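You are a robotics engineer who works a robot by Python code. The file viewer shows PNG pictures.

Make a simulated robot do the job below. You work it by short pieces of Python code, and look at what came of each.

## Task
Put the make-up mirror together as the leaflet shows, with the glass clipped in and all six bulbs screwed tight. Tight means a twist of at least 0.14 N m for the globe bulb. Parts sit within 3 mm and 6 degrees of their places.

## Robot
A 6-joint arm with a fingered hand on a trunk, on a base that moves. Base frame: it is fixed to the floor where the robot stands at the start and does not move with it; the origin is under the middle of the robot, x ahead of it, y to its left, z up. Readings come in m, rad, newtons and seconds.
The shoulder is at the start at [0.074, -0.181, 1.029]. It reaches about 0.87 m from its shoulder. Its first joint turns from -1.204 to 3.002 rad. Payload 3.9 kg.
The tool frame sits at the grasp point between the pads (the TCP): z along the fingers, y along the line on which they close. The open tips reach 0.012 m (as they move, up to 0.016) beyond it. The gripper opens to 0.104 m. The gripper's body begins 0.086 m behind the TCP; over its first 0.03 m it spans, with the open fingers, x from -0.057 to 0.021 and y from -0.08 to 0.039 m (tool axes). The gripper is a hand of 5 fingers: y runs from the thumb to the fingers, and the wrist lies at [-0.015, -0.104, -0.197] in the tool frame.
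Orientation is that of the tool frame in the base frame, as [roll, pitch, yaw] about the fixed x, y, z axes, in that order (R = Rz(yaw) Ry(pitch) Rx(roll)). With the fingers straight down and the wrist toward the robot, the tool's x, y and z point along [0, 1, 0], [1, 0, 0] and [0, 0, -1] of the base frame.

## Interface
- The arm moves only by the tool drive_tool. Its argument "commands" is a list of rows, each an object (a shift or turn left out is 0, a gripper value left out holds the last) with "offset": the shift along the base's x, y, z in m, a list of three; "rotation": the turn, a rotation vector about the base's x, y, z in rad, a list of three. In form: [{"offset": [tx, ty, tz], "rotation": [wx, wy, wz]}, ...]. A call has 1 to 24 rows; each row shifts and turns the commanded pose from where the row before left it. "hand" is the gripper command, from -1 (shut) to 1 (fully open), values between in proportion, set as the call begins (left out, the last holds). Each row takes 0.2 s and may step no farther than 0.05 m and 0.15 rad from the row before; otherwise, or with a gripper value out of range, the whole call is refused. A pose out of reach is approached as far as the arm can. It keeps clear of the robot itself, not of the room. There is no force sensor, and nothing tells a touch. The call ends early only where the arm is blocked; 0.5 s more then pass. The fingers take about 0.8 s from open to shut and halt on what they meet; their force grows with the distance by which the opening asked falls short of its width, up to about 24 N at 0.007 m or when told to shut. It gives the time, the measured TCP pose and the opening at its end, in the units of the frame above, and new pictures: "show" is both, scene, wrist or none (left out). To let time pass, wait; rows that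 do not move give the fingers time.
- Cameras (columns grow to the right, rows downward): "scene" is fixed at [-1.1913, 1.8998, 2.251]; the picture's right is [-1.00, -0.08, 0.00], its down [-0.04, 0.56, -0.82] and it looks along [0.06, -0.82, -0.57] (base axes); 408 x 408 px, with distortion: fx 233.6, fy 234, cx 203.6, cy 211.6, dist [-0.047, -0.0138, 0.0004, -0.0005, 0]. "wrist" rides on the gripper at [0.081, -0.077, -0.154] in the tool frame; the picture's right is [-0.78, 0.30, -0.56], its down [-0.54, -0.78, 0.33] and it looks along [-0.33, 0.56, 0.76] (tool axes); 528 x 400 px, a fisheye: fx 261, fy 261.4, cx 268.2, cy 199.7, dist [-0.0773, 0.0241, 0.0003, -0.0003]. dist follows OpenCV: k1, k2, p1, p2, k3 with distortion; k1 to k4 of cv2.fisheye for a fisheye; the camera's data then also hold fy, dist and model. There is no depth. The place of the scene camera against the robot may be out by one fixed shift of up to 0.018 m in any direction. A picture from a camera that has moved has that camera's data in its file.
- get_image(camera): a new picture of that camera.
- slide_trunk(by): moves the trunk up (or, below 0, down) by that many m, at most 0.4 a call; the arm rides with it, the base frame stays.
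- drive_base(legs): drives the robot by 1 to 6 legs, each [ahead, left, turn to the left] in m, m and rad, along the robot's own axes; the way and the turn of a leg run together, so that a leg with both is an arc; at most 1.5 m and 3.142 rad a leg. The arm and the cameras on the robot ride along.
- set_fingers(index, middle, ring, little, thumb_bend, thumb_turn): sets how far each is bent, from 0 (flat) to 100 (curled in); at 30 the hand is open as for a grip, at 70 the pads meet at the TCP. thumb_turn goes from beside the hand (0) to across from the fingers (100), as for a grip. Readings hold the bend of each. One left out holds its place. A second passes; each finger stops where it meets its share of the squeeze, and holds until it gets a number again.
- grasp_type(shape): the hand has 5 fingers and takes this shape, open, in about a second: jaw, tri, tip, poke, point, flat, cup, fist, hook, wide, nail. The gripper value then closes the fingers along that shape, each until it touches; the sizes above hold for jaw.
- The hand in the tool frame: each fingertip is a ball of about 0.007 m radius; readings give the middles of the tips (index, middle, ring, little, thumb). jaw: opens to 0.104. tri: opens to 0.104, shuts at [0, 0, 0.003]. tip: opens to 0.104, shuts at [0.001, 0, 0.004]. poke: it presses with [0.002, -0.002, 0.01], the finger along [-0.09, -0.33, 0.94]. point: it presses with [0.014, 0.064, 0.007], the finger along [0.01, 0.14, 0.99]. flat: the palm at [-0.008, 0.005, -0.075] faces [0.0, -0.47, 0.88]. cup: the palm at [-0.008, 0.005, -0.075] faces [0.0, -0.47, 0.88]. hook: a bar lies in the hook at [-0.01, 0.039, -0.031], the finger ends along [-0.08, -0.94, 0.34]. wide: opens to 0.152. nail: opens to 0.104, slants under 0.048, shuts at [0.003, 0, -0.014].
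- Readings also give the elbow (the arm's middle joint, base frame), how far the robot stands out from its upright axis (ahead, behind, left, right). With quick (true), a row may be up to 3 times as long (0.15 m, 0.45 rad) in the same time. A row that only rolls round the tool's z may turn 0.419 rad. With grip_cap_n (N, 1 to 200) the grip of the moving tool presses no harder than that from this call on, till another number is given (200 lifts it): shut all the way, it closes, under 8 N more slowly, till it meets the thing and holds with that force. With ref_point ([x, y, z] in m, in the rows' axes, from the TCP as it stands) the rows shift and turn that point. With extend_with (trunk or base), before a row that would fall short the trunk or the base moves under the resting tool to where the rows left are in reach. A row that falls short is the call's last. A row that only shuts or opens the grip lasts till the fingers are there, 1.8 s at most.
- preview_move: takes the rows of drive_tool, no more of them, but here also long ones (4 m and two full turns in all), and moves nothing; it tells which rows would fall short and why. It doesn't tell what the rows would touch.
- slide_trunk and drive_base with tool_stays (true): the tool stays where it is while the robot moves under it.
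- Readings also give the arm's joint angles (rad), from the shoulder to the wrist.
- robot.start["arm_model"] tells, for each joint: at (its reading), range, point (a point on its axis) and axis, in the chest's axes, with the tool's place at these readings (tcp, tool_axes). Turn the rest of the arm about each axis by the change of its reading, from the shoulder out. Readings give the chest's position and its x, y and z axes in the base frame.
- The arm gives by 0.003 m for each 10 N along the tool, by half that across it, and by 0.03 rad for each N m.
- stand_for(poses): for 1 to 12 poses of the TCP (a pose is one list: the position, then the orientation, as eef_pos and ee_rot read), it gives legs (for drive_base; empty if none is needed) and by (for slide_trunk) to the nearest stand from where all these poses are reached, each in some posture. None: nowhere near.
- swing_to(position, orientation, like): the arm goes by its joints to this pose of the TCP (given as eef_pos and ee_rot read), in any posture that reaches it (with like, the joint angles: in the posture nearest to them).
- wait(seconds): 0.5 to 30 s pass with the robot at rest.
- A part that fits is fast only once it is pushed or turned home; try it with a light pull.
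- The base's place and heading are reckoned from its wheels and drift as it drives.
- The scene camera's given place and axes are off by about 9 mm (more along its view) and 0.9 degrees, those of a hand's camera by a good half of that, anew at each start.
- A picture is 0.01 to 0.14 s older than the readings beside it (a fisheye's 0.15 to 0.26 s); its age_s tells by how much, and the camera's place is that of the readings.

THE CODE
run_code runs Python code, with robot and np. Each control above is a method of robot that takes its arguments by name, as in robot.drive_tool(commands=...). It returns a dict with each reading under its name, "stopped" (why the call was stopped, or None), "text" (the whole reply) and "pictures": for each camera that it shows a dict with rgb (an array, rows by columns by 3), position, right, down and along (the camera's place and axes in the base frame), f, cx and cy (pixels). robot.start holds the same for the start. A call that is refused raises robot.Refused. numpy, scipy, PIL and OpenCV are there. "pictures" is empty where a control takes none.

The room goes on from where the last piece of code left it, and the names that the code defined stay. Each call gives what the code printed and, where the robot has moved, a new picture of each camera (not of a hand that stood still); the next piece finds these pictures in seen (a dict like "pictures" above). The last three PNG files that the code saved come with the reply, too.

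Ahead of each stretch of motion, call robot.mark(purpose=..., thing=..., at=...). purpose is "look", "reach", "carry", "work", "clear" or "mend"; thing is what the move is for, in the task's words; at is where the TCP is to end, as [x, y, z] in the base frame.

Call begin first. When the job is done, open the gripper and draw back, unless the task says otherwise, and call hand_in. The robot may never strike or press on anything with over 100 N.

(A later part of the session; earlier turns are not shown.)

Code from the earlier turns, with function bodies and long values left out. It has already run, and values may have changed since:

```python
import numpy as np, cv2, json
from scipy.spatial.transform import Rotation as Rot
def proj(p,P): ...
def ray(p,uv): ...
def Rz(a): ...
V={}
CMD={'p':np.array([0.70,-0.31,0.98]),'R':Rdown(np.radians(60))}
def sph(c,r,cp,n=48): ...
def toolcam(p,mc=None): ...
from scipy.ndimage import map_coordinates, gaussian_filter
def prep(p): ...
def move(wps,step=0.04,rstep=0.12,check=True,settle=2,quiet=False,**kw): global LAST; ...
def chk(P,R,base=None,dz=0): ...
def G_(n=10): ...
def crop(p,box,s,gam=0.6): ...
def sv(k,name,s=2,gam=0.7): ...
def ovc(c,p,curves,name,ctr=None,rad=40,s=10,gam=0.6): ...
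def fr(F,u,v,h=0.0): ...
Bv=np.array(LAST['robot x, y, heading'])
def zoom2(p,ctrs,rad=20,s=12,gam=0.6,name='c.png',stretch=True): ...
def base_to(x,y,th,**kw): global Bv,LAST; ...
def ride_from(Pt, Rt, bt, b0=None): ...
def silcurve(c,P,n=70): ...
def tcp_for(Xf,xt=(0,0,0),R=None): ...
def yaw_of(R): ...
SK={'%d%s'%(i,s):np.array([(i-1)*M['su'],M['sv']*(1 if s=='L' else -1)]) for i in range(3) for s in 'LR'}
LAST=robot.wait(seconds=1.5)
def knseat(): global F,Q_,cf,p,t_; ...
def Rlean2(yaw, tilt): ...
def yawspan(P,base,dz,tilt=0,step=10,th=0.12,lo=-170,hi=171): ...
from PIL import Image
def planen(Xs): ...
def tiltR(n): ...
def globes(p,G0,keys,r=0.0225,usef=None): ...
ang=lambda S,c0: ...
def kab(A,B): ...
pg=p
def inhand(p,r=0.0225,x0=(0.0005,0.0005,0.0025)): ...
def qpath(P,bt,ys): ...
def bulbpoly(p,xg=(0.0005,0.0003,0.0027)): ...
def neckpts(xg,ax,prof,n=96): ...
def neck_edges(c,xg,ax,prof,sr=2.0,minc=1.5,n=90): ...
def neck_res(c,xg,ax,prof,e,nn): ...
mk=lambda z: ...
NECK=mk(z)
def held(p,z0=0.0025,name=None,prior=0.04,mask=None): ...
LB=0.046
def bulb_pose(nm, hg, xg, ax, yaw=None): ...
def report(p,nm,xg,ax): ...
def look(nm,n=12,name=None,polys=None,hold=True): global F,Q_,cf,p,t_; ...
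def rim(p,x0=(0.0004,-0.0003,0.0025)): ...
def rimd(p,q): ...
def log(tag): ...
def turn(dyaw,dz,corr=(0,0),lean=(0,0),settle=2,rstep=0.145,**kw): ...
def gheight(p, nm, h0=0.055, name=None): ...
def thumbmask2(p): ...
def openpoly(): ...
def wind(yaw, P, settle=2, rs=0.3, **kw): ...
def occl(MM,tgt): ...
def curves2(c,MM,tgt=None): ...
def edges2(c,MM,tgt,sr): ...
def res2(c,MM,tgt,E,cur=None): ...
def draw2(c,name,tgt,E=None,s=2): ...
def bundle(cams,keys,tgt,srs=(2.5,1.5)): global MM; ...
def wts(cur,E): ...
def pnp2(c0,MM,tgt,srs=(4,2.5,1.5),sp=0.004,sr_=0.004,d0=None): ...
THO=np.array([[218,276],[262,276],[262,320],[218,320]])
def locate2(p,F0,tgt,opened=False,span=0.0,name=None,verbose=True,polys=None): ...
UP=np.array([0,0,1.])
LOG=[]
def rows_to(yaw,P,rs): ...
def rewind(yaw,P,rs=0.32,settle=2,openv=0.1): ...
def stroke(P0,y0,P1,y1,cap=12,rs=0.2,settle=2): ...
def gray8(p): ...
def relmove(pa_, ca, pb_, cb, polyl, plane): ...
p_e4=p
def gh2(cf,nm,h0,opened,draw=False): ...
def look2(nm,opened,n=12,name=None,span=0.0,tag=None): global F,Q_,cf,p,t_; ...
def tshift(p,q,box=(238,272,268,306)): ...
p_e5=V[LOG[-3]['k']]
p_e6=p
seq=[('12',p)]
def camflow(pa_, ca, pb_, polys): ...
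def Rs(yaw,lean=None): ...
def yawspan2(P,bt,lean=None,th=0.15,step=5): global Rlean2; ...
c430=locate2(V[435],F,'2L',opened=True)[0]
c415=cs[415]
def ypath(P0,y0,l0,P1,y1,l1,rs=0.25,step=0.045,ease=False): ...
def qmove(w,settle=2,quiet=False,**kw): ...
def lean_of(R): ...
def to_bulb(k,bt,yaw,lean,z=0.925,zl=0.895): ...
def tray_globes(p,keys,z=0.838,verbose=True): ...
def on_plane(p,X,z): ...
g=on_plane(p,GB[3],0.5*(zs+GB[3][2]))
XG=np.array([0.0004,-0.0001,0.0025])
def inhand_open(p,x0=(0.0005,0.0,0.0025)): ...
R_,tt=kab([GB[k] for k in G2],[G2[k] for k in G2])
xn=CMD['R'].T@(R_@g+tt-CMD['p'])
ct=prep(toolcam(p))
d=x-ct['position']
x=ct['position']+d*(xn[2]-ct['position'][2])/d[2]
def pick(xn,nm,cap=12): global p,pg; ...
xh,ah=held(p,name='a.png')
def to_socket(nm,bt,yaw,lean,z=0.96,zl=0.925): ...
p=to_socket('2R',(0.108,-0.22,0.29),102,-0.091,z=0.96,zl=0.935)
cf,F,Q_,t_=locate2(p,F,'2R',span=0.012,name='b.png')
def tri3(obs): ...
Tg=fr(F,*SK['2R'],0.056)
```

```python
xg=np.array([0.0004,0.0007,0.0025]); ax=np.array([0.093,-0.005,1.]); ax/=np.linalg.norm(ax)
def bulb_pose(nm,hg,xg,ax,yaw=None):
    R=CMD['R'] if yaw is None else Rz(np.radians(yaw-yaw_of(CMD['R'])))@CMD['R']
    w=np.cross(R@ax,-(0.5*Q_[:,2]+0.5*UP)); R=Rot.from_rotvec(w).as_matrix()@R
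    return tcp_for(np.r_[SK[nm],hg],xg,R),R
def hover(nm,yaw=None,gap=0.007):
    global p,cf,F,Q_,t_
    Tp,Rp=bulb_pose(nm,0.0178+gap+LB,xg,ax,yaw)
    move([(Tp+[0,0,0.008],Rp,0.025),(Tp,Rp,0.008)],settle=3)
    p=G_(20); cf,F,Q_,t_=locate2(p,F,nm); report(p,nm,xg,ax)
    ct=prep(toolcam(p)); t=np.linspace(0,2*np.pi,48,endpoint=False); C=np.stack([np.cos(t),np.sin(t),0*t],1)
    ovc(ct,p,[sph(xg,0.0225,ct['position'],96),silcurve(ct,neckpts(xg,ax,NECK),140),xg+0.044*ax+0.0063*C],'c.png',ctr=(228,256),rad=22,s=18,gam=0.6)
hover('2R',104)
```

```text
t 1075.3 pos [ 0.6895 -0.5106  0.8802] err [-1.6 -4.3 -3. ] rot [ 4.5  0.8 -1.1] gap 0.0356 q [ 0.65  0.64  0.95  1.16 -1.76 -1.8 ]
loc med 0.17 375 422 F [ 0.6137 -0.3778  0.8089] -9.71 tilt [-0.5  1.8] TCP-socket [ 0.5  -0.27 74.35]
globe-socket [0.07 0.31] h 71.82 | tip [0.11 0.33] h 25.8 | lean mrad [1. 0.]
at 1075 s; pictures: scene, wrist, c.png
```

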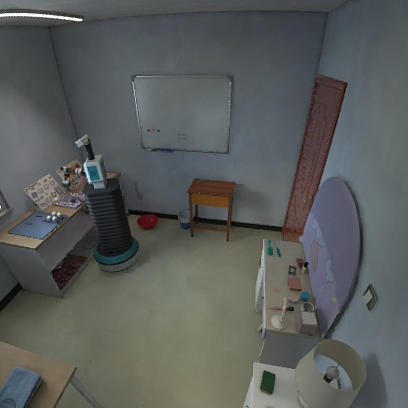

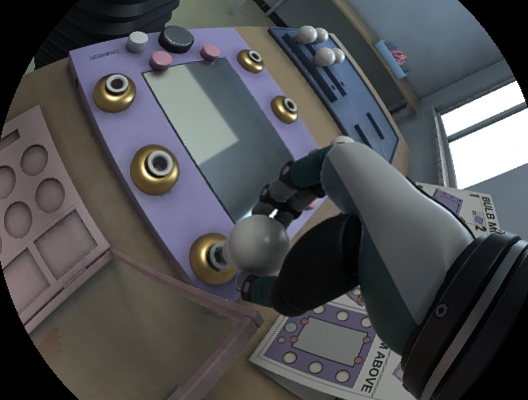

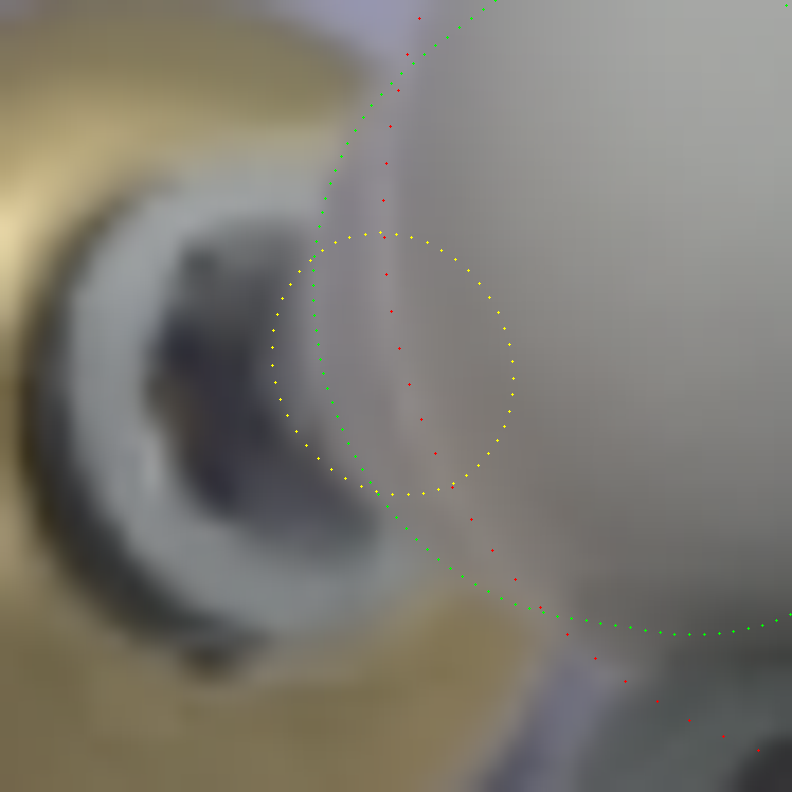

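```python
def insert(nm,h=0.056):
    global p,cf,F,Q_,t_
    pp=p; T1,Rp=bulb_pose(nm,0.0178+0.002+LB,xg,ax); T2,Rp=bulb_pose(nm,h,xg,ax)
    move([(T1,Rp,0.004),(T2,Rp,0.0034)],settle=2)
    look2.h=0.058; look2(nm,False,tag='in'); report(p,nm,xg,ax); rimd(p,pp)
    zoom2(p,[(240,255)],rad=45,s=10,gam=0.8)
insert('2R')
```

```text
t 1076.8 pos [ 0.6894 -0.5112  0.8642] err [-1.6 -4.6 -3.2] rot [ 3.7 -0.4 -1.1] gap 0.0355 q [ 0.66  0.62  0.87  1.13 -1.74 -1.86]
loc med 0.09 375 425 F [ 0.6125 -0.3785  0.8078] -9.83 tilt [1.4 1.2] TCP-socket [ 1.64  0.52 59.61]
    in globe h 58.8 side 0.36 r 22.3 med 0.17 48
globe-socket [1.21 1.11] h 57.09 | tip [1.28 1.14] h 11.1 | lean mrad [2. 1.]
rim change px [(-123, -0.87), (-118, -0.37), (-108, 0.5), (-103, 0.0), (-98, 0.12), (-93, 0.5), (-88, 0.37), (-83, 0.5), (-78, 0.37), (-68, 0.12), (-63, 1.12), (-58, 0.37), (-53, 0.62), (-48, 0.37), (-43, 0.25), (-38, 0.37), (-33, 0.12)]
box origin 195 210 scale 10
at 1077 s; pictures: scene, wrist, c.png
```

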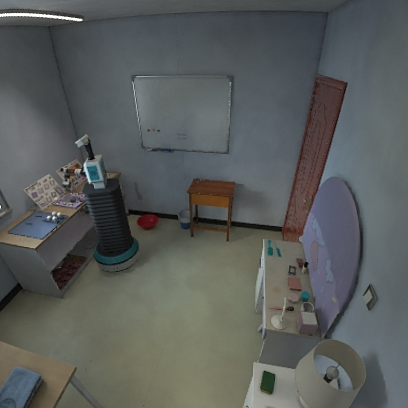

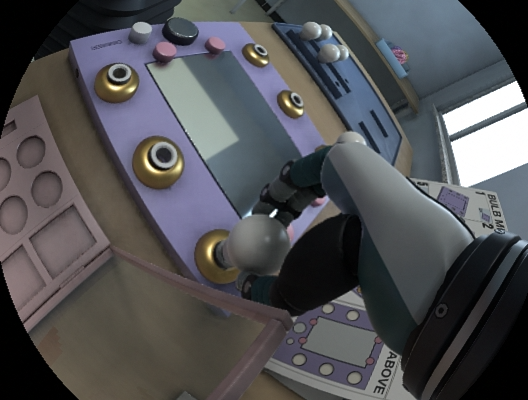

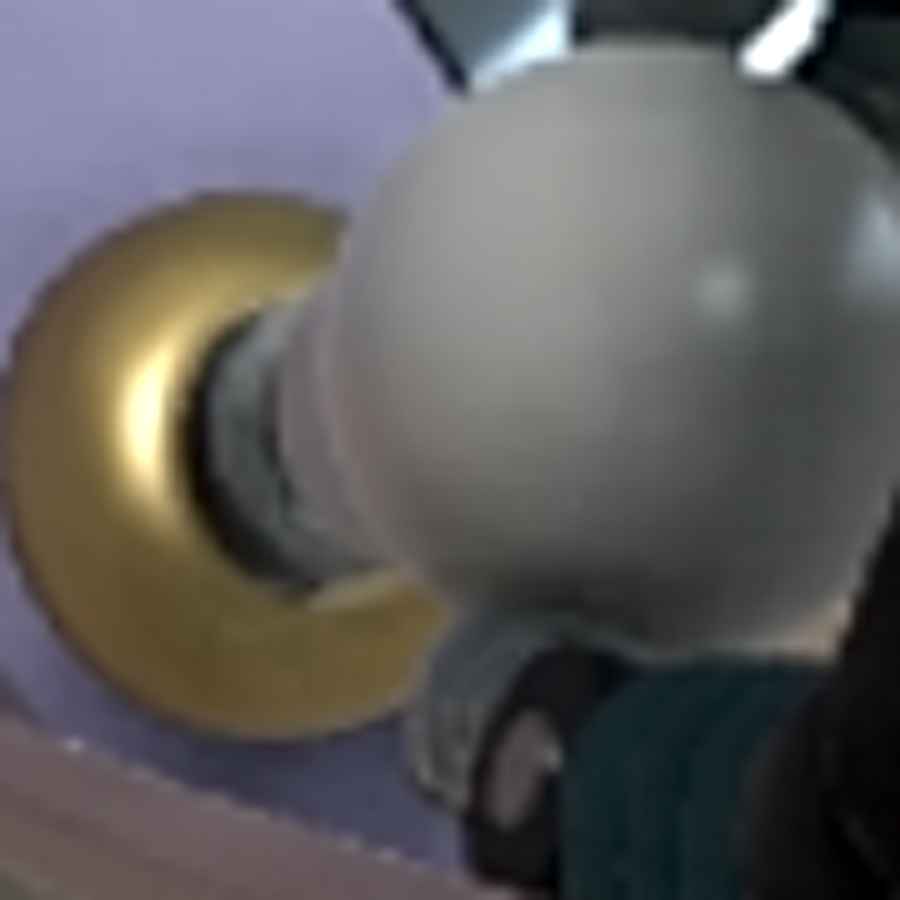

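```python
ct=prep(toolcam(p))
for uv in [(270,312),(296,319),(320,311),(340,302),(359,298),(368,325),(385,347),(400,357),(402,380),(412,398)]:
    d=np.atleast_2d(ray(ct,np.array(uv,float)))[0]
    print(uv,[tuple(np.round((ct['position']+d*(x-ct['position'][0])/d[0])[1:]*1000).astype(int).tolist()) for x in (0.02,0.0,-0.02,-0.04)])
Lc=np.array([0.0929,-0.1834,0.145]); print('lid corner in tool',np.round(p['cR'].T@(Q_@Lc+t_-p['cp'])*1000))
sv(p['k'],'a.png',s=3,gam=0.5)
```

```text
(270, 312) [(-56, -69), (-49, -37), (-42, -6), (-35, 25)]
(296, 319) [(-59, -85), (-53, -60), (-47, -35), (-41, -10)]
(320, 311) [(-56, -95), (-49, -74), (-42, -53), (-35, -31)]
(340, 302) [(-54, -102), (-46, -84), (-38, -65), (-30, -47)]
(359, 298) [(-53, -109), (-45, -93), (-37, -77), (-29, -61)]
(368, 325) [(-61, -113), (-56, -99), (-51, -85), (-45, -71)]
(385, 347) [(-67, -120), (-64, -108), (-61, -96), (-58, -84)]
(400, 357) [(-70, -124), (-67, -114), (-65, -104), (-63, -94)]
(402, 380) [(-75, -126), (-75, -117), (-75, -107), (-75, -98)]
(412, 398) [(-79, -129), (-80, -121), (-82, -113), (-83, -105)]
lid corner in tool [ 26. -62. -89.]
at 1077 s; pictures: a.png
```

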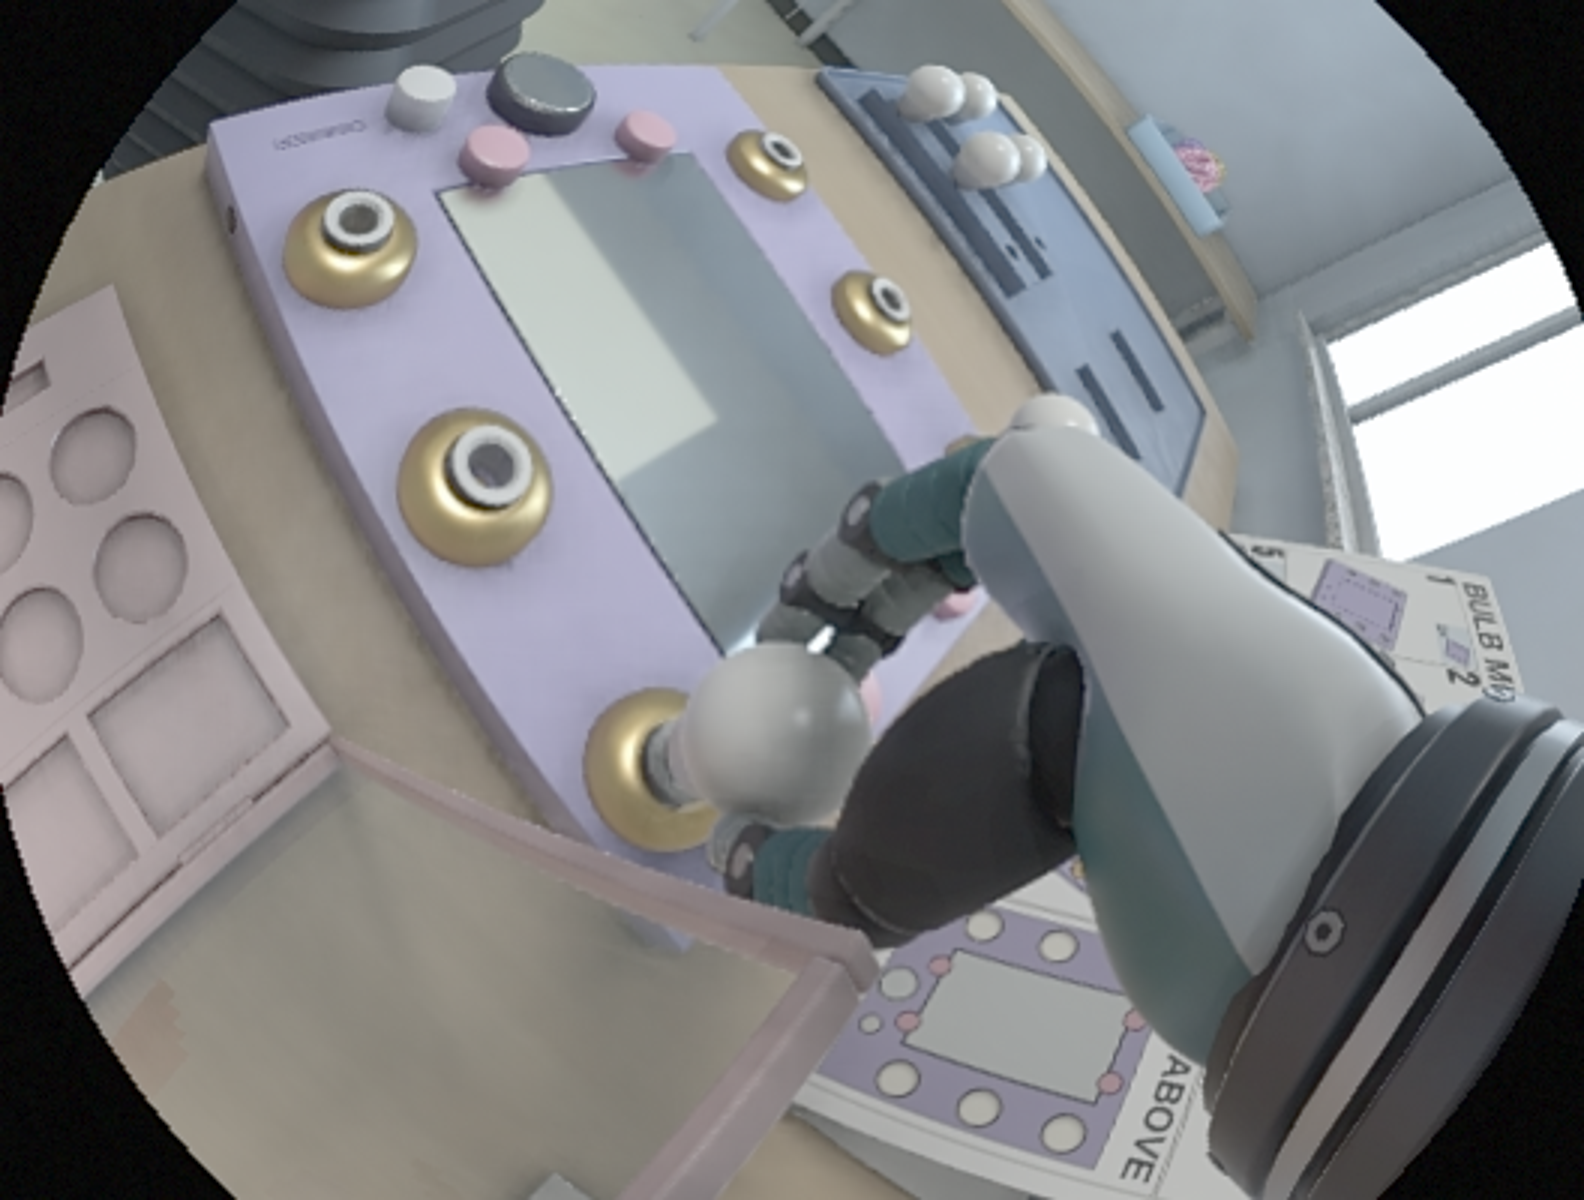

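```python
PITCH=0.00282
def first_stroke(nm,y1,corr=0.7,rs=0.19):
    g=Q_.T@(CMD['p']+CMD['R']@xg-t_); c_=Q_@np.r_[(SK[nm]-g[:2])*corr,0]
    R0=CMD['R'].copy(); Pa=CMD['p']+R0@xg; dy=np.radians(y1-yaw_of(R0)); assert dy<0; n=int(np.ceil(abs(dy)/rs)); w=[]
    for s in np.arange(1,n+1)/n:
        R=Rz(dy*s)@R0; w.append((Pa+min(1,3*s)*c_+UP*s*(dy/2/np.pi*PITCH+0.0007)-R@xg,R))
    robot.mark(purpose='work',thing='bulb',at=list(np.round(CMD['p'],3)))
    qmove(w); look2(nm,False,tag='end1'); print('    thumb',tshift(p,p_e5))
print(yaw_of(CMD['R']))
first_stroke('2R',-112); sv(p['k'],'a.png')
```

```text
104.00046701533444
t 1081.3 pos [ 0.6863 -0.5128  0.8642] err [-3.5 -6.9 -2.2] rot [-3.7  2.9 -3.2] gap 0.0358 q [ 0.73  0.22  0.75 -0.38 -1.88  2.  ]
loc med 0.18 126 148 F [ 0.616  -0.3763  0.8087] -10.45 tilt [-4.  -4.6] TCP-socket [-1.2  -0.25 57.73]
    end1 globe h 56.78 side 0.03 r 22.41 med 0.2 47
    thumb [0.91 1.4  1.6 ]
at 1081 s; pictures: scene, wrist, a.png
```

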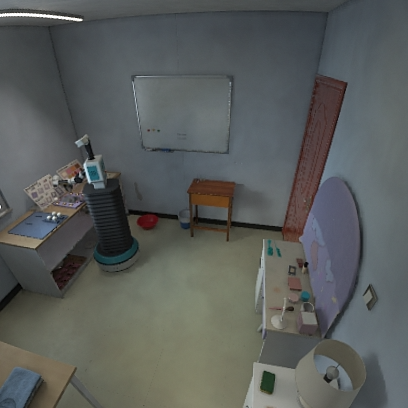

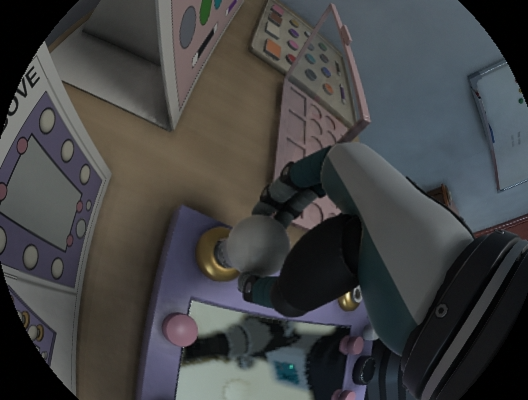

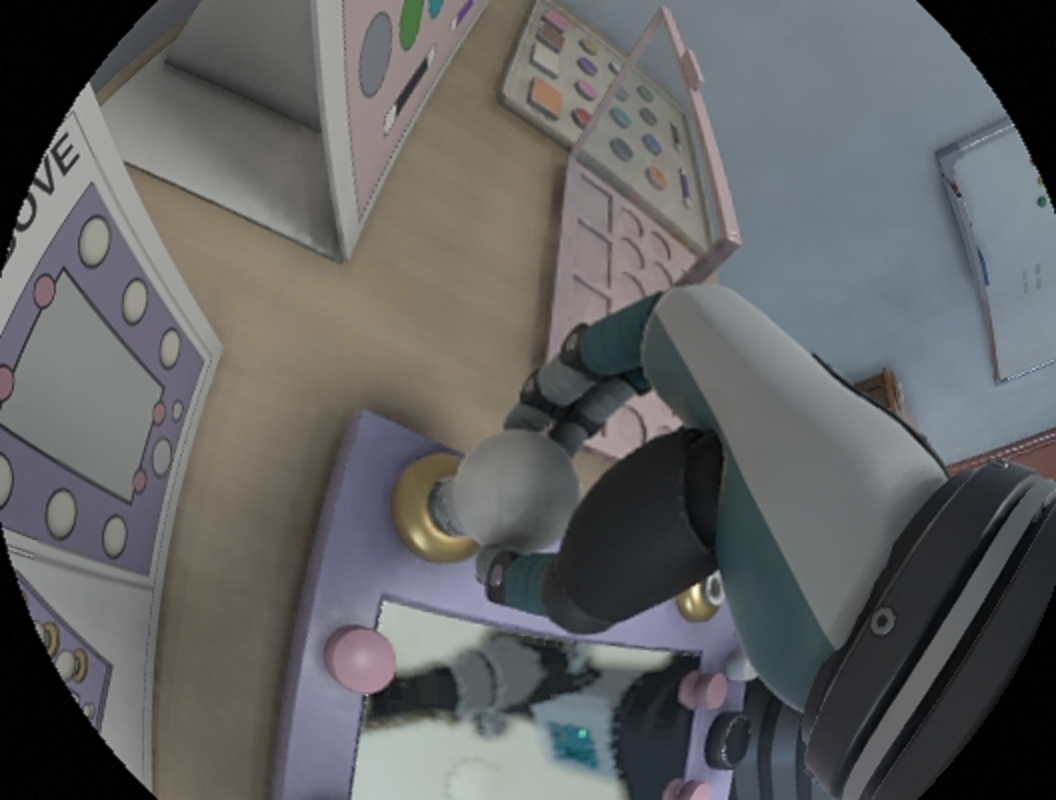

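```python
print('lid corner px',proj(cf,Lc[None]))
XS=np.array([0.0005,0.0,0.0025])
ST={}
def want(nm,h,R,Q,t): return Q@np.r_[SK[nm],h]+t-R@XS
def init_cycle(nm,y0,y1,lean):
    la=[l for l in LOG if l['nm']==nm and l['tag']=='in'][-1]; lb=[l for l in LOG if l['nm']==nm and l['tag']=='end1'][-1]
    h=lb['h']; ST.update(nm=nm,y0=y0,y1=y1,lean=lean,n=1,h=h)
    a=la['Q']@np.r_[SK[nm],0.055]+la['t']; b=lb['Q']@np.r_[SK[nm],0.055]+lb['t']; a[2]+=0.001
    ST['A']=a; ST['B']=b; print('socket in cmd',np.round(a,4),np.round(b,4))
def pose_at(S,yaw,h):
    R=Rs(yaw,ST['lean']); return S+[0,0,h-0.055]-R@XS,R
def arc(Sa,ya,ha,Sb,yb,hb,rs):
    n=int(np.ceil(abs(np.radians(yb-ya))/rs)); return [pose_at(Sa+(Sb-Sa)*s,ya+(yb-ya)*s,ha+(hb-ha)*s) for s in np.arange(1,n+1)/n]
HSEAT=0.0499
def back():
    nm,y0,h=ST['nm'],ST['y0'],ST['h']; yc=yaw_of(CMD['R']); yc=yc if yc<y0 else yc-360
    qmove([(CMD['p'].copy(),CMD['R'].copy())]*2+arc(ST['B'],yc,h,ST['A'],y0,h,0.32),hand=0.1,grip_cap_n=200,quiet=True)
    h2=look2(nm,True,tag='open%d'%(ST['n']+1)); a=Q_@np.r_[SK[nm],0.055]+t_
    ST['A']=ST['A']+0.8*(a-ST['A']); ST['h']=0.5*(h+h2)
def forth(cap=12,y1=None,rs=0.19):
    nm,y0,h=ST['nm'],ST['y0'],ST['h']; y1=ST['y1'] if y1 is None else y1
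    move([pose_at(ST['A'],y0,h)],settle=2,check=False,hand=-1,grip_cap_n=cap,quiet=True)
    assert 0.028<LAST['finger_gap']<0.043,LAST['finger_gap']
    he=max(HSEAT,h-(y0-y1)/360*PITCH); fr_=(y0-y1)/(y0-ST['y1']); B=ST['A']+(ST['B']-ST['A'])*fr_
    qmove(arc(ST['A'],y0,h,B,y1,he,rs),quiet=True); ST['n']+=1
    h2=look2(nm,False,tag='end%d'%ST['n']); b=Q_@np.r_[SK[nm],0.055]+t_
    if fr_>0.9: ST['B']=ST['B']+0.7*(b-ST['B'])
    ST['h']=0.5*(he+h2); print('    expected',round(he*1000,2),'thumb',tshift(p,p_e5),'tip x',p['tips'][4][0],'t',LAST['time'])
init_cycle('2R',104,-112,-0.09)
back(); print('lid corner px',proj(cf,Lc[None])); crop(p,(200,260,360,380),6,0.5).save('a.png')
forth(); print('lid corner px',proj(cf,Lc[None])); crop(p,(300,60,420,180),6,0.5).save('b.png')
```

```text
lid corner px [[364.0367 118.8915]]
socket in cmd [ 0.6893 -0.5069  0.8638] [ 0.691  -0.5058  0.8637]
loc med 0.14 371 422 F [ 0.6132 -0.3772  0.8068] -9.82 tilt [ 2.7 -0.8] TCP-socket [-0.37 -1.22 61.31]
    open2 globe h 57.11 side -0.02 r 22.02 med 0.13 68
lid corner px [[287.7814 322.3687]]
loc med 0.12 124 144 F [ 0.6153 -0.3772  0.8088] -10.1 tilt [-0.2 -5.4] TCP-socket [-0.64  0.51 57.66]
    end2 globe h 54.94 side -0.11 r 22.31 med 0.15 47
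    expected 55.25 thumb [ 0.93  0.2  -0.3 ] tip x -0.0003 t 1091.2
lid corner px [[363.9036 117.7189]]
at 1091 s; pictures: scene, wrist, a.png, b.png
```

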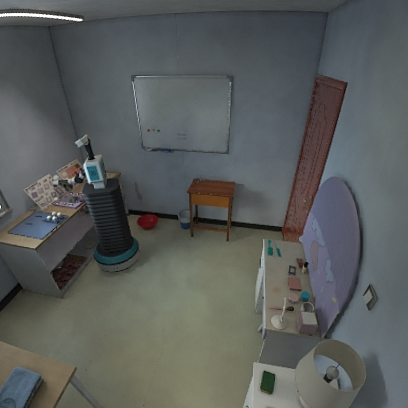

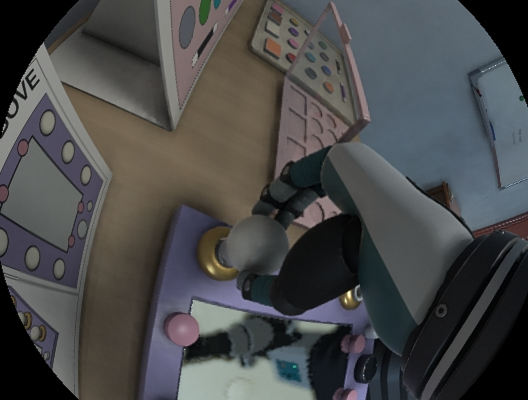

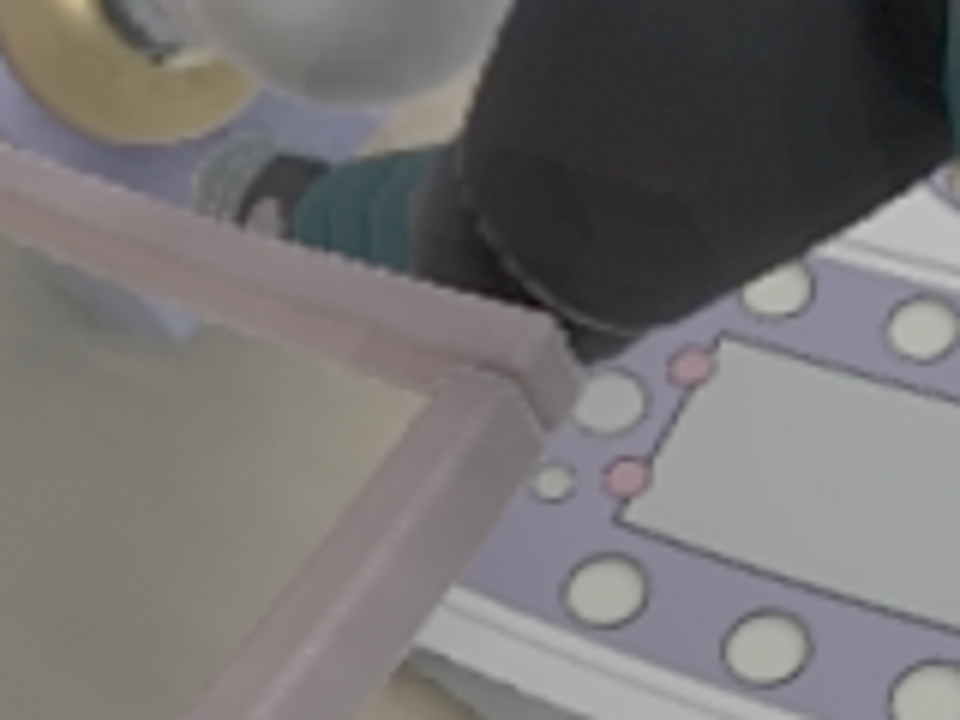

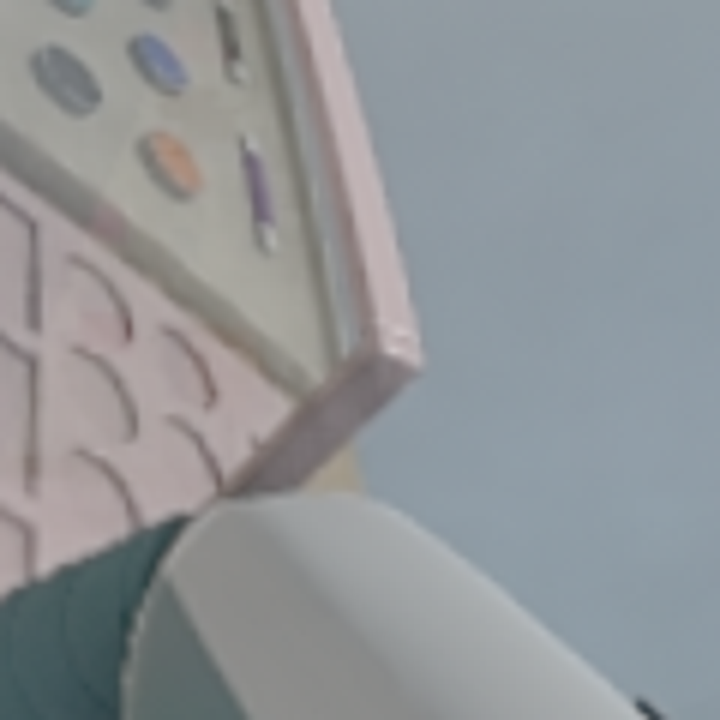

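```python
for i in range(2):
    back(); a=crop(p,(230,270,350,370),4,0.5)
    forth(); print('lid corner px',proj(cf,Lc[None]))
Image.fromarray(np.hstack([np.array(a),np.array(crop(p,(300,70,420,170),4,0.5))])).save('a.png')
```

```text
loc med 0.15 394 423 F [ 0.6138 -0.3774  0.806 ] -9.84 tilt [-1.5 -2.1] TCP-socket [-0.21  0.12 58.85]
    open3 globe h 55.23 side 0.09 r 22.1 med 0.13 66
loc med 0.15 135 146 F [ 0.616  -0.3769  0.8093] -9.96 tilt [-6.2 -4.4] TCP-socket [-1.04 -0.52 55.48]
    end3 globe h 53.15 side -0.12 r 22.33 med 0.13 49
    expected 53.47 thumb [0.93 0.1  0.8 ] tip x 0.0001 t 1102.1
lid corner px [[366.6534 117.3242]]
loc med 0.09 381 417 F [ 0.6125 -0.3785  0.8064] -9.86 tilt [1.3 1.9] TCP-socket [ 1.2   1.19 55.64]
    open4 globe h 53.87 side -0.06 r 21.96 med 0.14 66
loc med 0.09 124 136 F [ 0.6147 -0.3774  0.8091] -9.61 tilt [-7.6 -2.9] TCP-socket [ 0.14 -0.02 54.52]
    end4 globe h 51.49 side -0.17 r 22.36 med 0.13 45
    expected 51.9 thumb [0.94 0.8  0.5 ] tip x 0.0001 t 1112.3
lid corner px [[368.5878 117.0231]]
at 1112 s; pictures: scene, wrist, a.png
```

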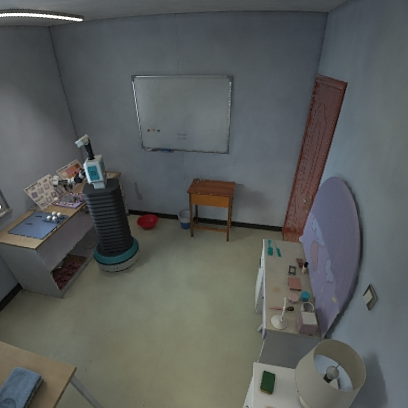

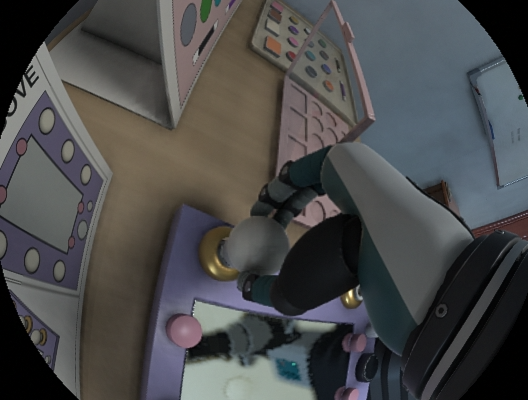

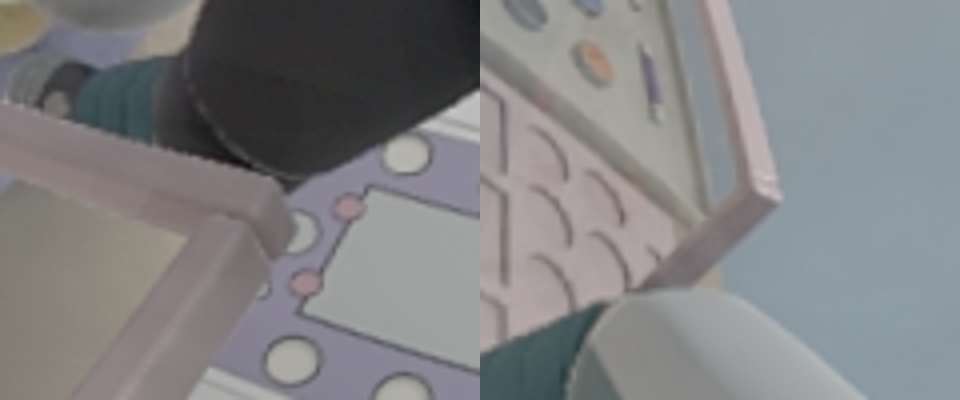

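```python
back(); forth(cap=18); print('lid corner px',proj(cf,Lc[None]))
zoom2(p,[(250,245)],rad=60,s=8,gam=0.8); crop(p,(300,70,420,170),4,0.5).save('a.png')
```

```text
loc med 0.09 372 417 F [ 0.6142 -0.3768  0.8058] -9.77 tilt [ 1.  -0.6] TCP-socket [-1.15 -1.61 54.77]
    open5 globe h 52.3 side -0.17 r 21.96 med 0.14 61
loc med 0.08 118 134 F [ 0.6154 -0.3755  0.8089] -10.49 tilt [-1.1 -4. ] TCP-socket [ 0.94 -0.53 53.02]
    end5 globe h 49.8 side -0.16 r 22.34 med 0.14 48
    expected 50.31 thumb [0.92 2.9  0.7 ] tip x -0.0035 t 1122.5
lid corner px [[371.6388 117.8085]]
box origin 190 185 scale 8
at 1123 s; pictures: scene, wrist, c.png, a.png
```

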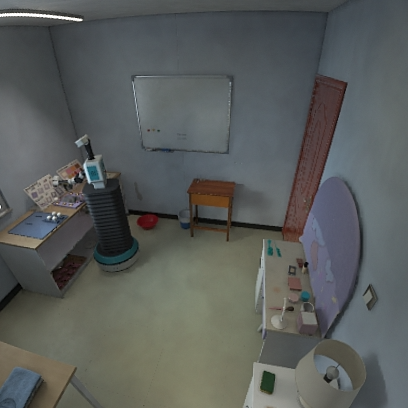

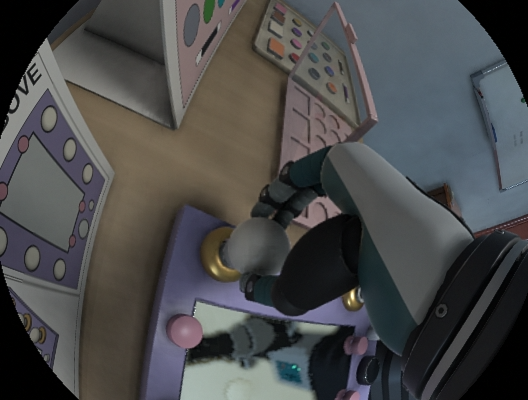

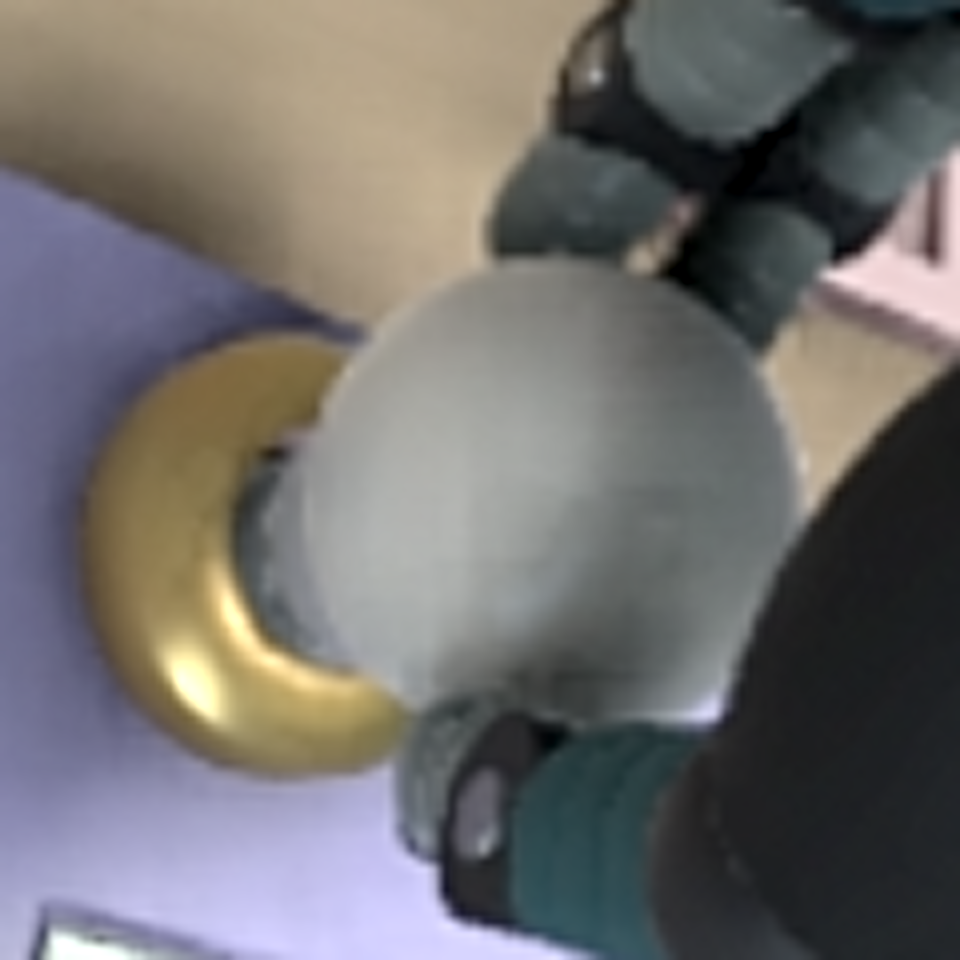

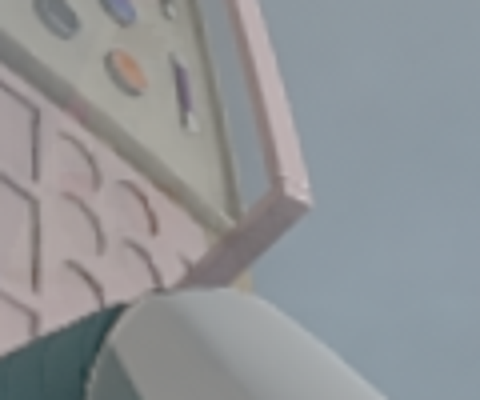

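```python
mi=np.zeros((400,528),np.uint8); cv2.fillPoly(mi,[np.array([[259,190],[263,183],[272,183],[280,170],[290,162],[300,175],[290,188],[275,200],[262,200]],np.int32)],1)
def pshift(p,q,m):
    g=lambda a: gaussian_filter(np.log(a['rgb'].mean(2)+8.),0.6).astype(np.float32)
    A=g(q); B=g(p); yy,xx=np.nonzero(m); a=A[yy,xx]; a=(a-a.mean())/a.std(); best_=(-9,0,0)
    for dx in np.arange(-4,4,0.1):
        for dy in np.arange(-3,3,0.1):
            b=map_coordinates(B,[yy+dy,xx+dx],order=1); s=np.mean(a*(b-b.mean()))/b.std()
            if s>best_[0]: best_=(s,dx,dy)
    return np.round(best_,2)
JT=np.array([[-1.27,0.5],[-0.63,-1.37]])
def twist(p):
    s=tshift(p,p_e5); d=np.linalg.solve(JT,s[1:]); si=pshift(p,p_e5,mi>0)
    print('    thumb dx',round(d[0],2),'dy',round(d[1],2),'(',s[0],') index px',si,'tips x',np.round(p['tips'][[0,1,4],0]*1000,1)); return d[0]
for nm_,q in [('b1 e4',p_e4),('b1 e6',p_e6)]+[('b1 '+a,b) for a,b in seq[:-1]]+[('b2 %s'%l['tag'],V[l['k']]) for l in LOG if l['nm']=='2R' and l['tag'][:3]=='end']:
    print(nm_,end=''); twist(q)
p5=p
def more(dy,cap=18,shift=0.5):
    nm=ST['nm']; y=yaw_of(CMD['R']); y=y if y<ST['y0']+1 else y-360
    b=Q_@np.r_[SK[nm],0.055]+t_
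    move(arc(ST['B'],y,ST['h'],ST['B'],y-dy,ST['h'],0.07),settle=2,hand=-1,grip_cap_n=cap)
    look2(nm,False,tag='more'); return twist(p)
more(7); zoom2(p,[(250,245)],rad=60,s=8,gam=0.8)
```

```text
b1 e4    thumb dx -0.71 dy 0.4 ( 0.98 ) index px [ 0.99 -0.5  -0.3 ] tips x [ 9.8 -8.9 -1.1]
b1 e6    thumb dx -2.17 dy -0.32 ( 0.98 ) index px [ 0.98 -0.3   0.5 ] tips x [ 8.8 -7.5 -1.6]
b1 12    thumb dx -1.97 dy -0.19 ( 0.95 ) index px [ 0.97 -0.4   0.5 ] tips x [ 8.8 -7.5 -1.6]
b1 20    thumb dx -3.38 dy 0.61 ( 0.92 ) index px [ 0.97 -0.1   0.9 ] tips x [ 8.8 -8.7 -4.5]
b1 12    thumb dx -2.18 dy 0.05 ( 0.95 ) index px [0.97 0.2  0.9 ] tips x [ 8.8 -8.7 -1.9]
b1 6    thumb dx -1.04 dy -0.84 ( 0.93 ) index px [0.98 0.1  0.4 ] tips x [ 8.9 -9.  -0.6]
b2 end1    thumb dx -1.32 dy -0.56 ( 0.91 ) index px [0.96 0.8  0.6 ] tips x [ 8.3 -9.4 -1.2]
b2 end2    thumb dx -0.06 dy 0.25 ( 0.93 ) index px [0.96 0.9  0.  ] tips x [  8.8 -10.9  -0.3]
b2 end3    thumb dx -0.26 dy -0.46 ( 0.93 ) index px [0.97 0.   0.4 ] tips x [ 9.4 -9.2  0.1]
b2 end4    thumb dx -0.66 dy -0.06 ( 0.94 ) index px [ 0.97 -0.4  -0.1 ] tips x [ 9.9 -7.7  0.1]
b2 end5    thumb dx -2.1 dy 0.46 ( 0.92 ) index px [0.97 0.1  0.3 ] tips x [ 8.7 -9.2 -3.5]
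t 1123.5 pos [ 0.6896 -0.5128  0.8595] err [-1.  -7.7 -2.1] rot [-3.2 -0.5 -5.6] gap 0.033 q [ 0.79  0.23  0.65 -0.33 -1.88  2.12]
loc med 0.13 128 148 F [ 0.6143 -0.3756  0.8082] -10.13 tilt [ -1.9 -11.3] TCP-socket [ 0.38 -0.02 53.32]
    more globe h 49.87 side -0.21 r 22.27 med 0.12 51
    thumb dx -1.71 dy 0.86 ( 0.89 ) index px [ 0.95 -1.1   0.1 ] tips x [10.2 -9.2 -1.7]
box origin 190 185 scale 8
at 1124 s; pictures: scene, wrist, c.png
```

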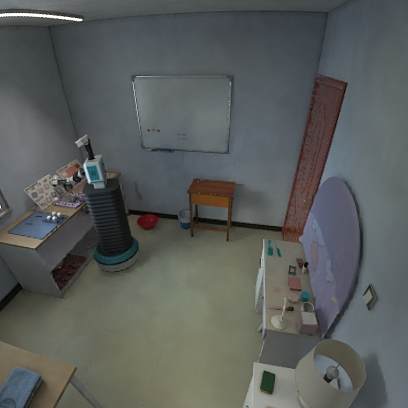

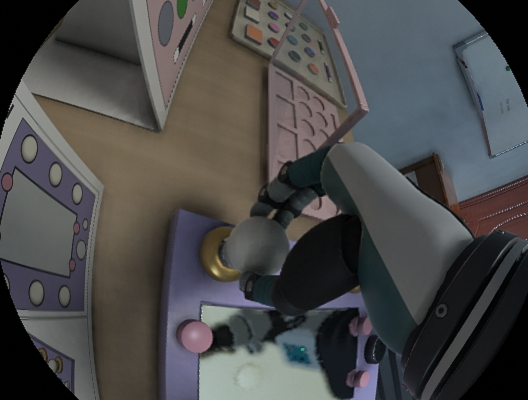

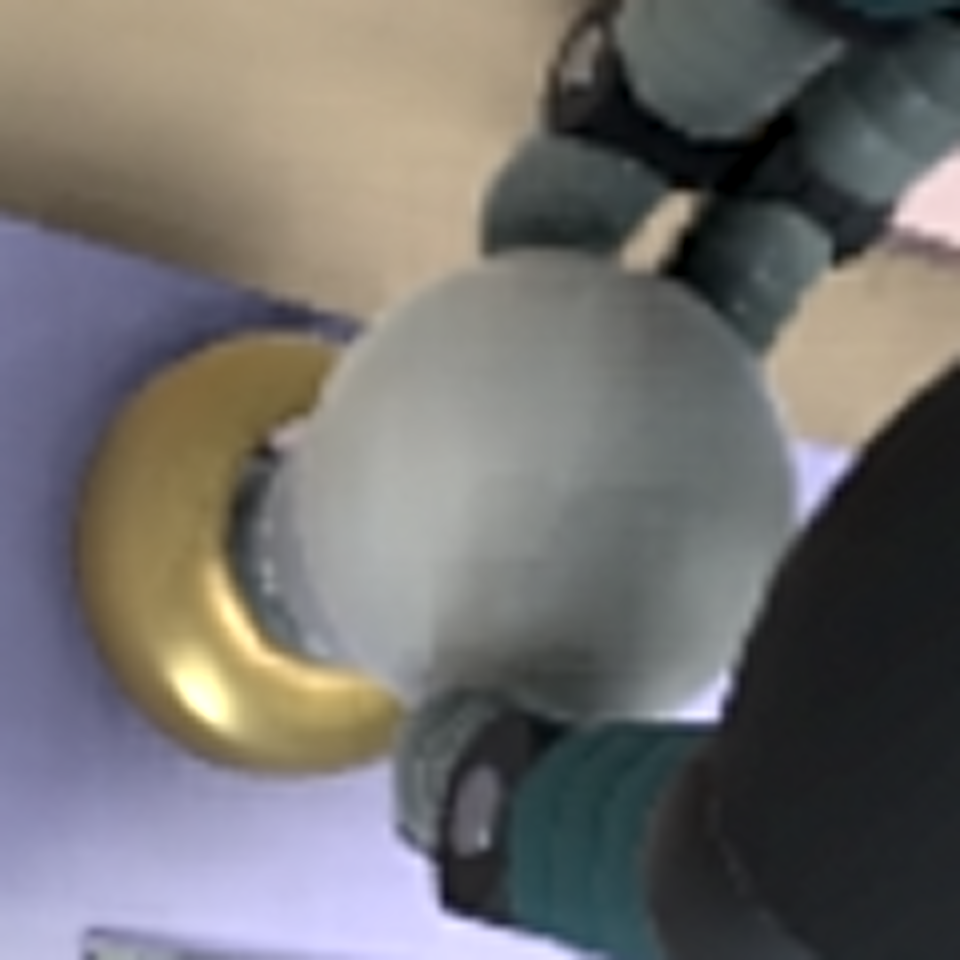

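```python
def snug(ya,yb,cap=18):
    nm=ST['nm']; y=yaw_of(CMD['R']); y=y if y<ST['y0']+1 else y-360; h=HSEAT
    Sat=lambda y: ST['A']+(ST['B']-ST['A'])*(ST['y0']-y)/(ST['y0']-ST['y1'])
    qmove([(CMD['p'].copy(),CMD['R'].copy())]*2+arc(Sat(y),y,h,Sat(ya),ya,h,0.3),hand=0.1,grip_cap_n=200,quiet=True,settle=0)
    move([],settle=3,check=False,hand=-1,grip_cap_n=cap,quiet=True)
    assert 0.028<LAST['finger_gap']<0.043,LAST['finger_gap']
    move(arc(Sat(ya),ya,h,Sat(yb),yb,h,0.14),rstep=0.149,settle=2)
    look2(nm,False,tag='snug',n=20); return twist(p)
snug(-55,-112); ps=p; zoom2(p,[(250,245)],rad=60,s=8,gam=0.8)
```

```text
t 1130.0 pos [ 0.6856 -0.5076  0.8597] err [-5.  -2.5 -1.7] rot [ 0.6  8.4 -0.8] gap 0.0298 q [ 0.72  0.22  0.75 -0.37 -1.87  2.  ]
loc med 0.3 29 49 F [ 0.6128 -0.3774  0.809 ] -9.18 tilt [12.9 -4.9] TCP-socket [-1.06 -0.11 52.42]
    snug globe h 48.7 side 0.02 r 22.3 med 0.19 8
    thumb dx -0.1 dy -4.26 ( 0.34 ) index px [ 0.96  1.1  -0.1 ] tips x [  7.7 -10.3   0. ]
box origin 190 185 scale 8
at 1130 s; pictures: scene, wrist, c.png
```

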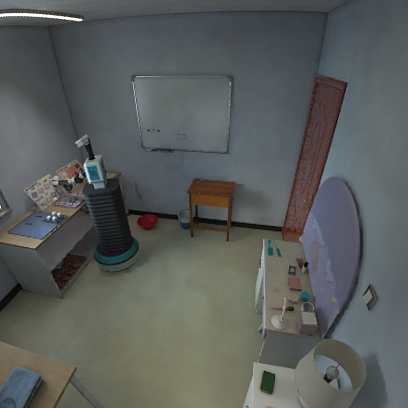

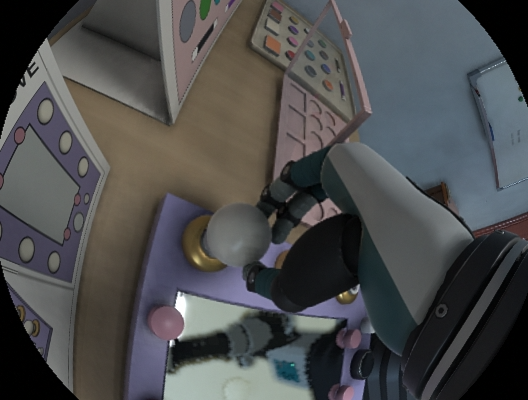

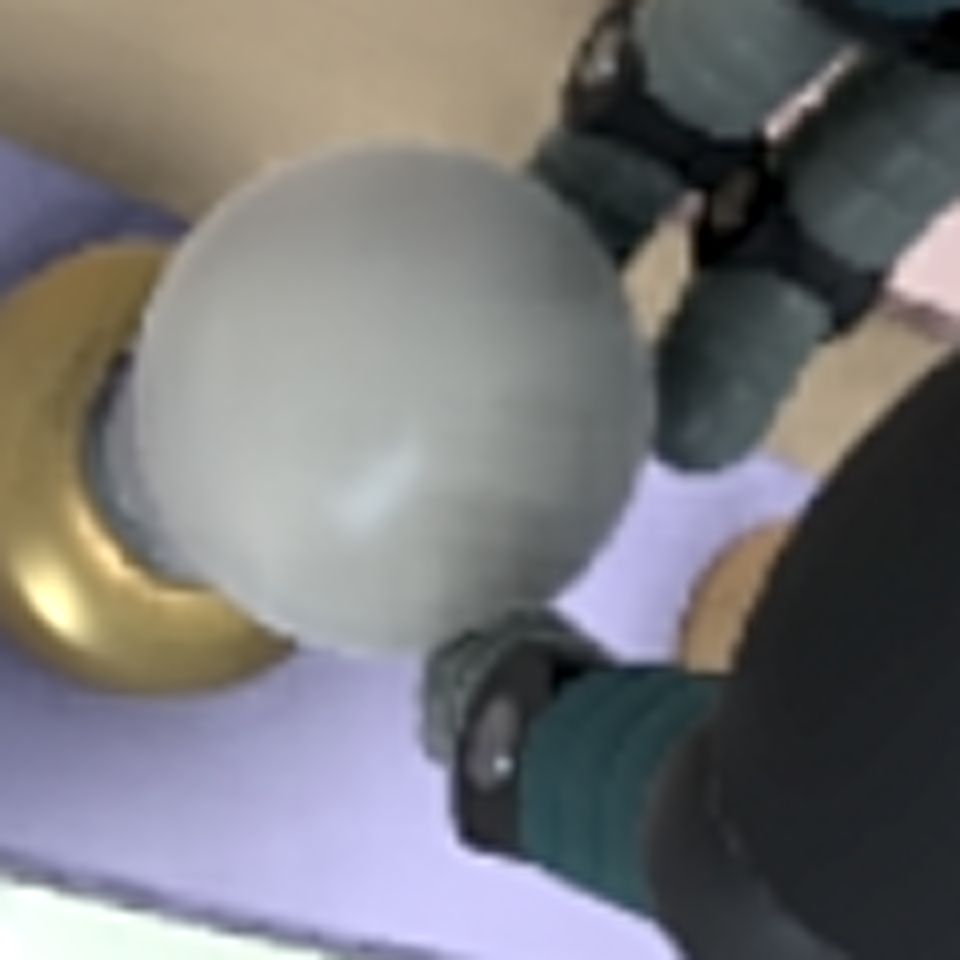

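```python
F_before=LOG[-2]['F'].copy()
robot.mark(purpose='mend',thing='bulb',at=list(np.round(CMD['p'],3)))
move([],check=False,settle=3,hand=0.35,grip_cap_n=200)
p=G_(20); sv(p['k'],'a.png')
pol=[np.array([[200,200],[280,195],[280,275],[205,275]]),THO]
best_=None
for dth in (-3,-1.5,0,1.5,3):
    th=F_before[3]+np.radians(dth); S_=fr(F_before,*SK['2R'])+[0.014,-0.004,0]; F0=np.r_[S_-Rz(th)@np.r_[SK['2R'],0],th]
    try:
        o=locate2(p,F0,'2R',span=0.004,polys=pol)
    except Exception as e: print(dth,e)
```

```text
t 1131.8 pos [ 0.6876 -0.5123  0.8612] err [-3.  -7.2 -0.2] rot [-1.8 -0.3 -4.9] gap 0.0706 q [ 0.73  0.22  0.75 -0.37 -1.87  2.  ]
loc med 0.17 38 56 F [ 0.6305 -0.3715  0.8083] -13.83 tilt [16.7 -7.8] TCP-socket [-8.23 -1.74 53.09]
loc med 0.26 42 59 F [ 0.6261 -0.3787  0.8065] -10.18 tilt [-2.5 -4.3] TCP-socket [-11.66   0.68  54.92]
loc med 0.08 77 86 F [ 0.6243 -0.382   0.806 ] -8.55 tilt [-3.4 -2.9] TCP-socket [-13.48   1.7   55.36]
loc med 0.08 78 85 F [ 0.6243 -0.382   0.8062] -8.5 tilt [-3.4 -1.9] TCP-socket [-13.58   1.62  55.2 ]
loc med 0.09 78 85 F [ 0.6243 -0.382   0.8063] -8.46 tilt [-3.2 -1.3] TCP-socket [-13.65   1.56  55.12]
at 1132 s; pictures: scene, wrist, a.png
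```

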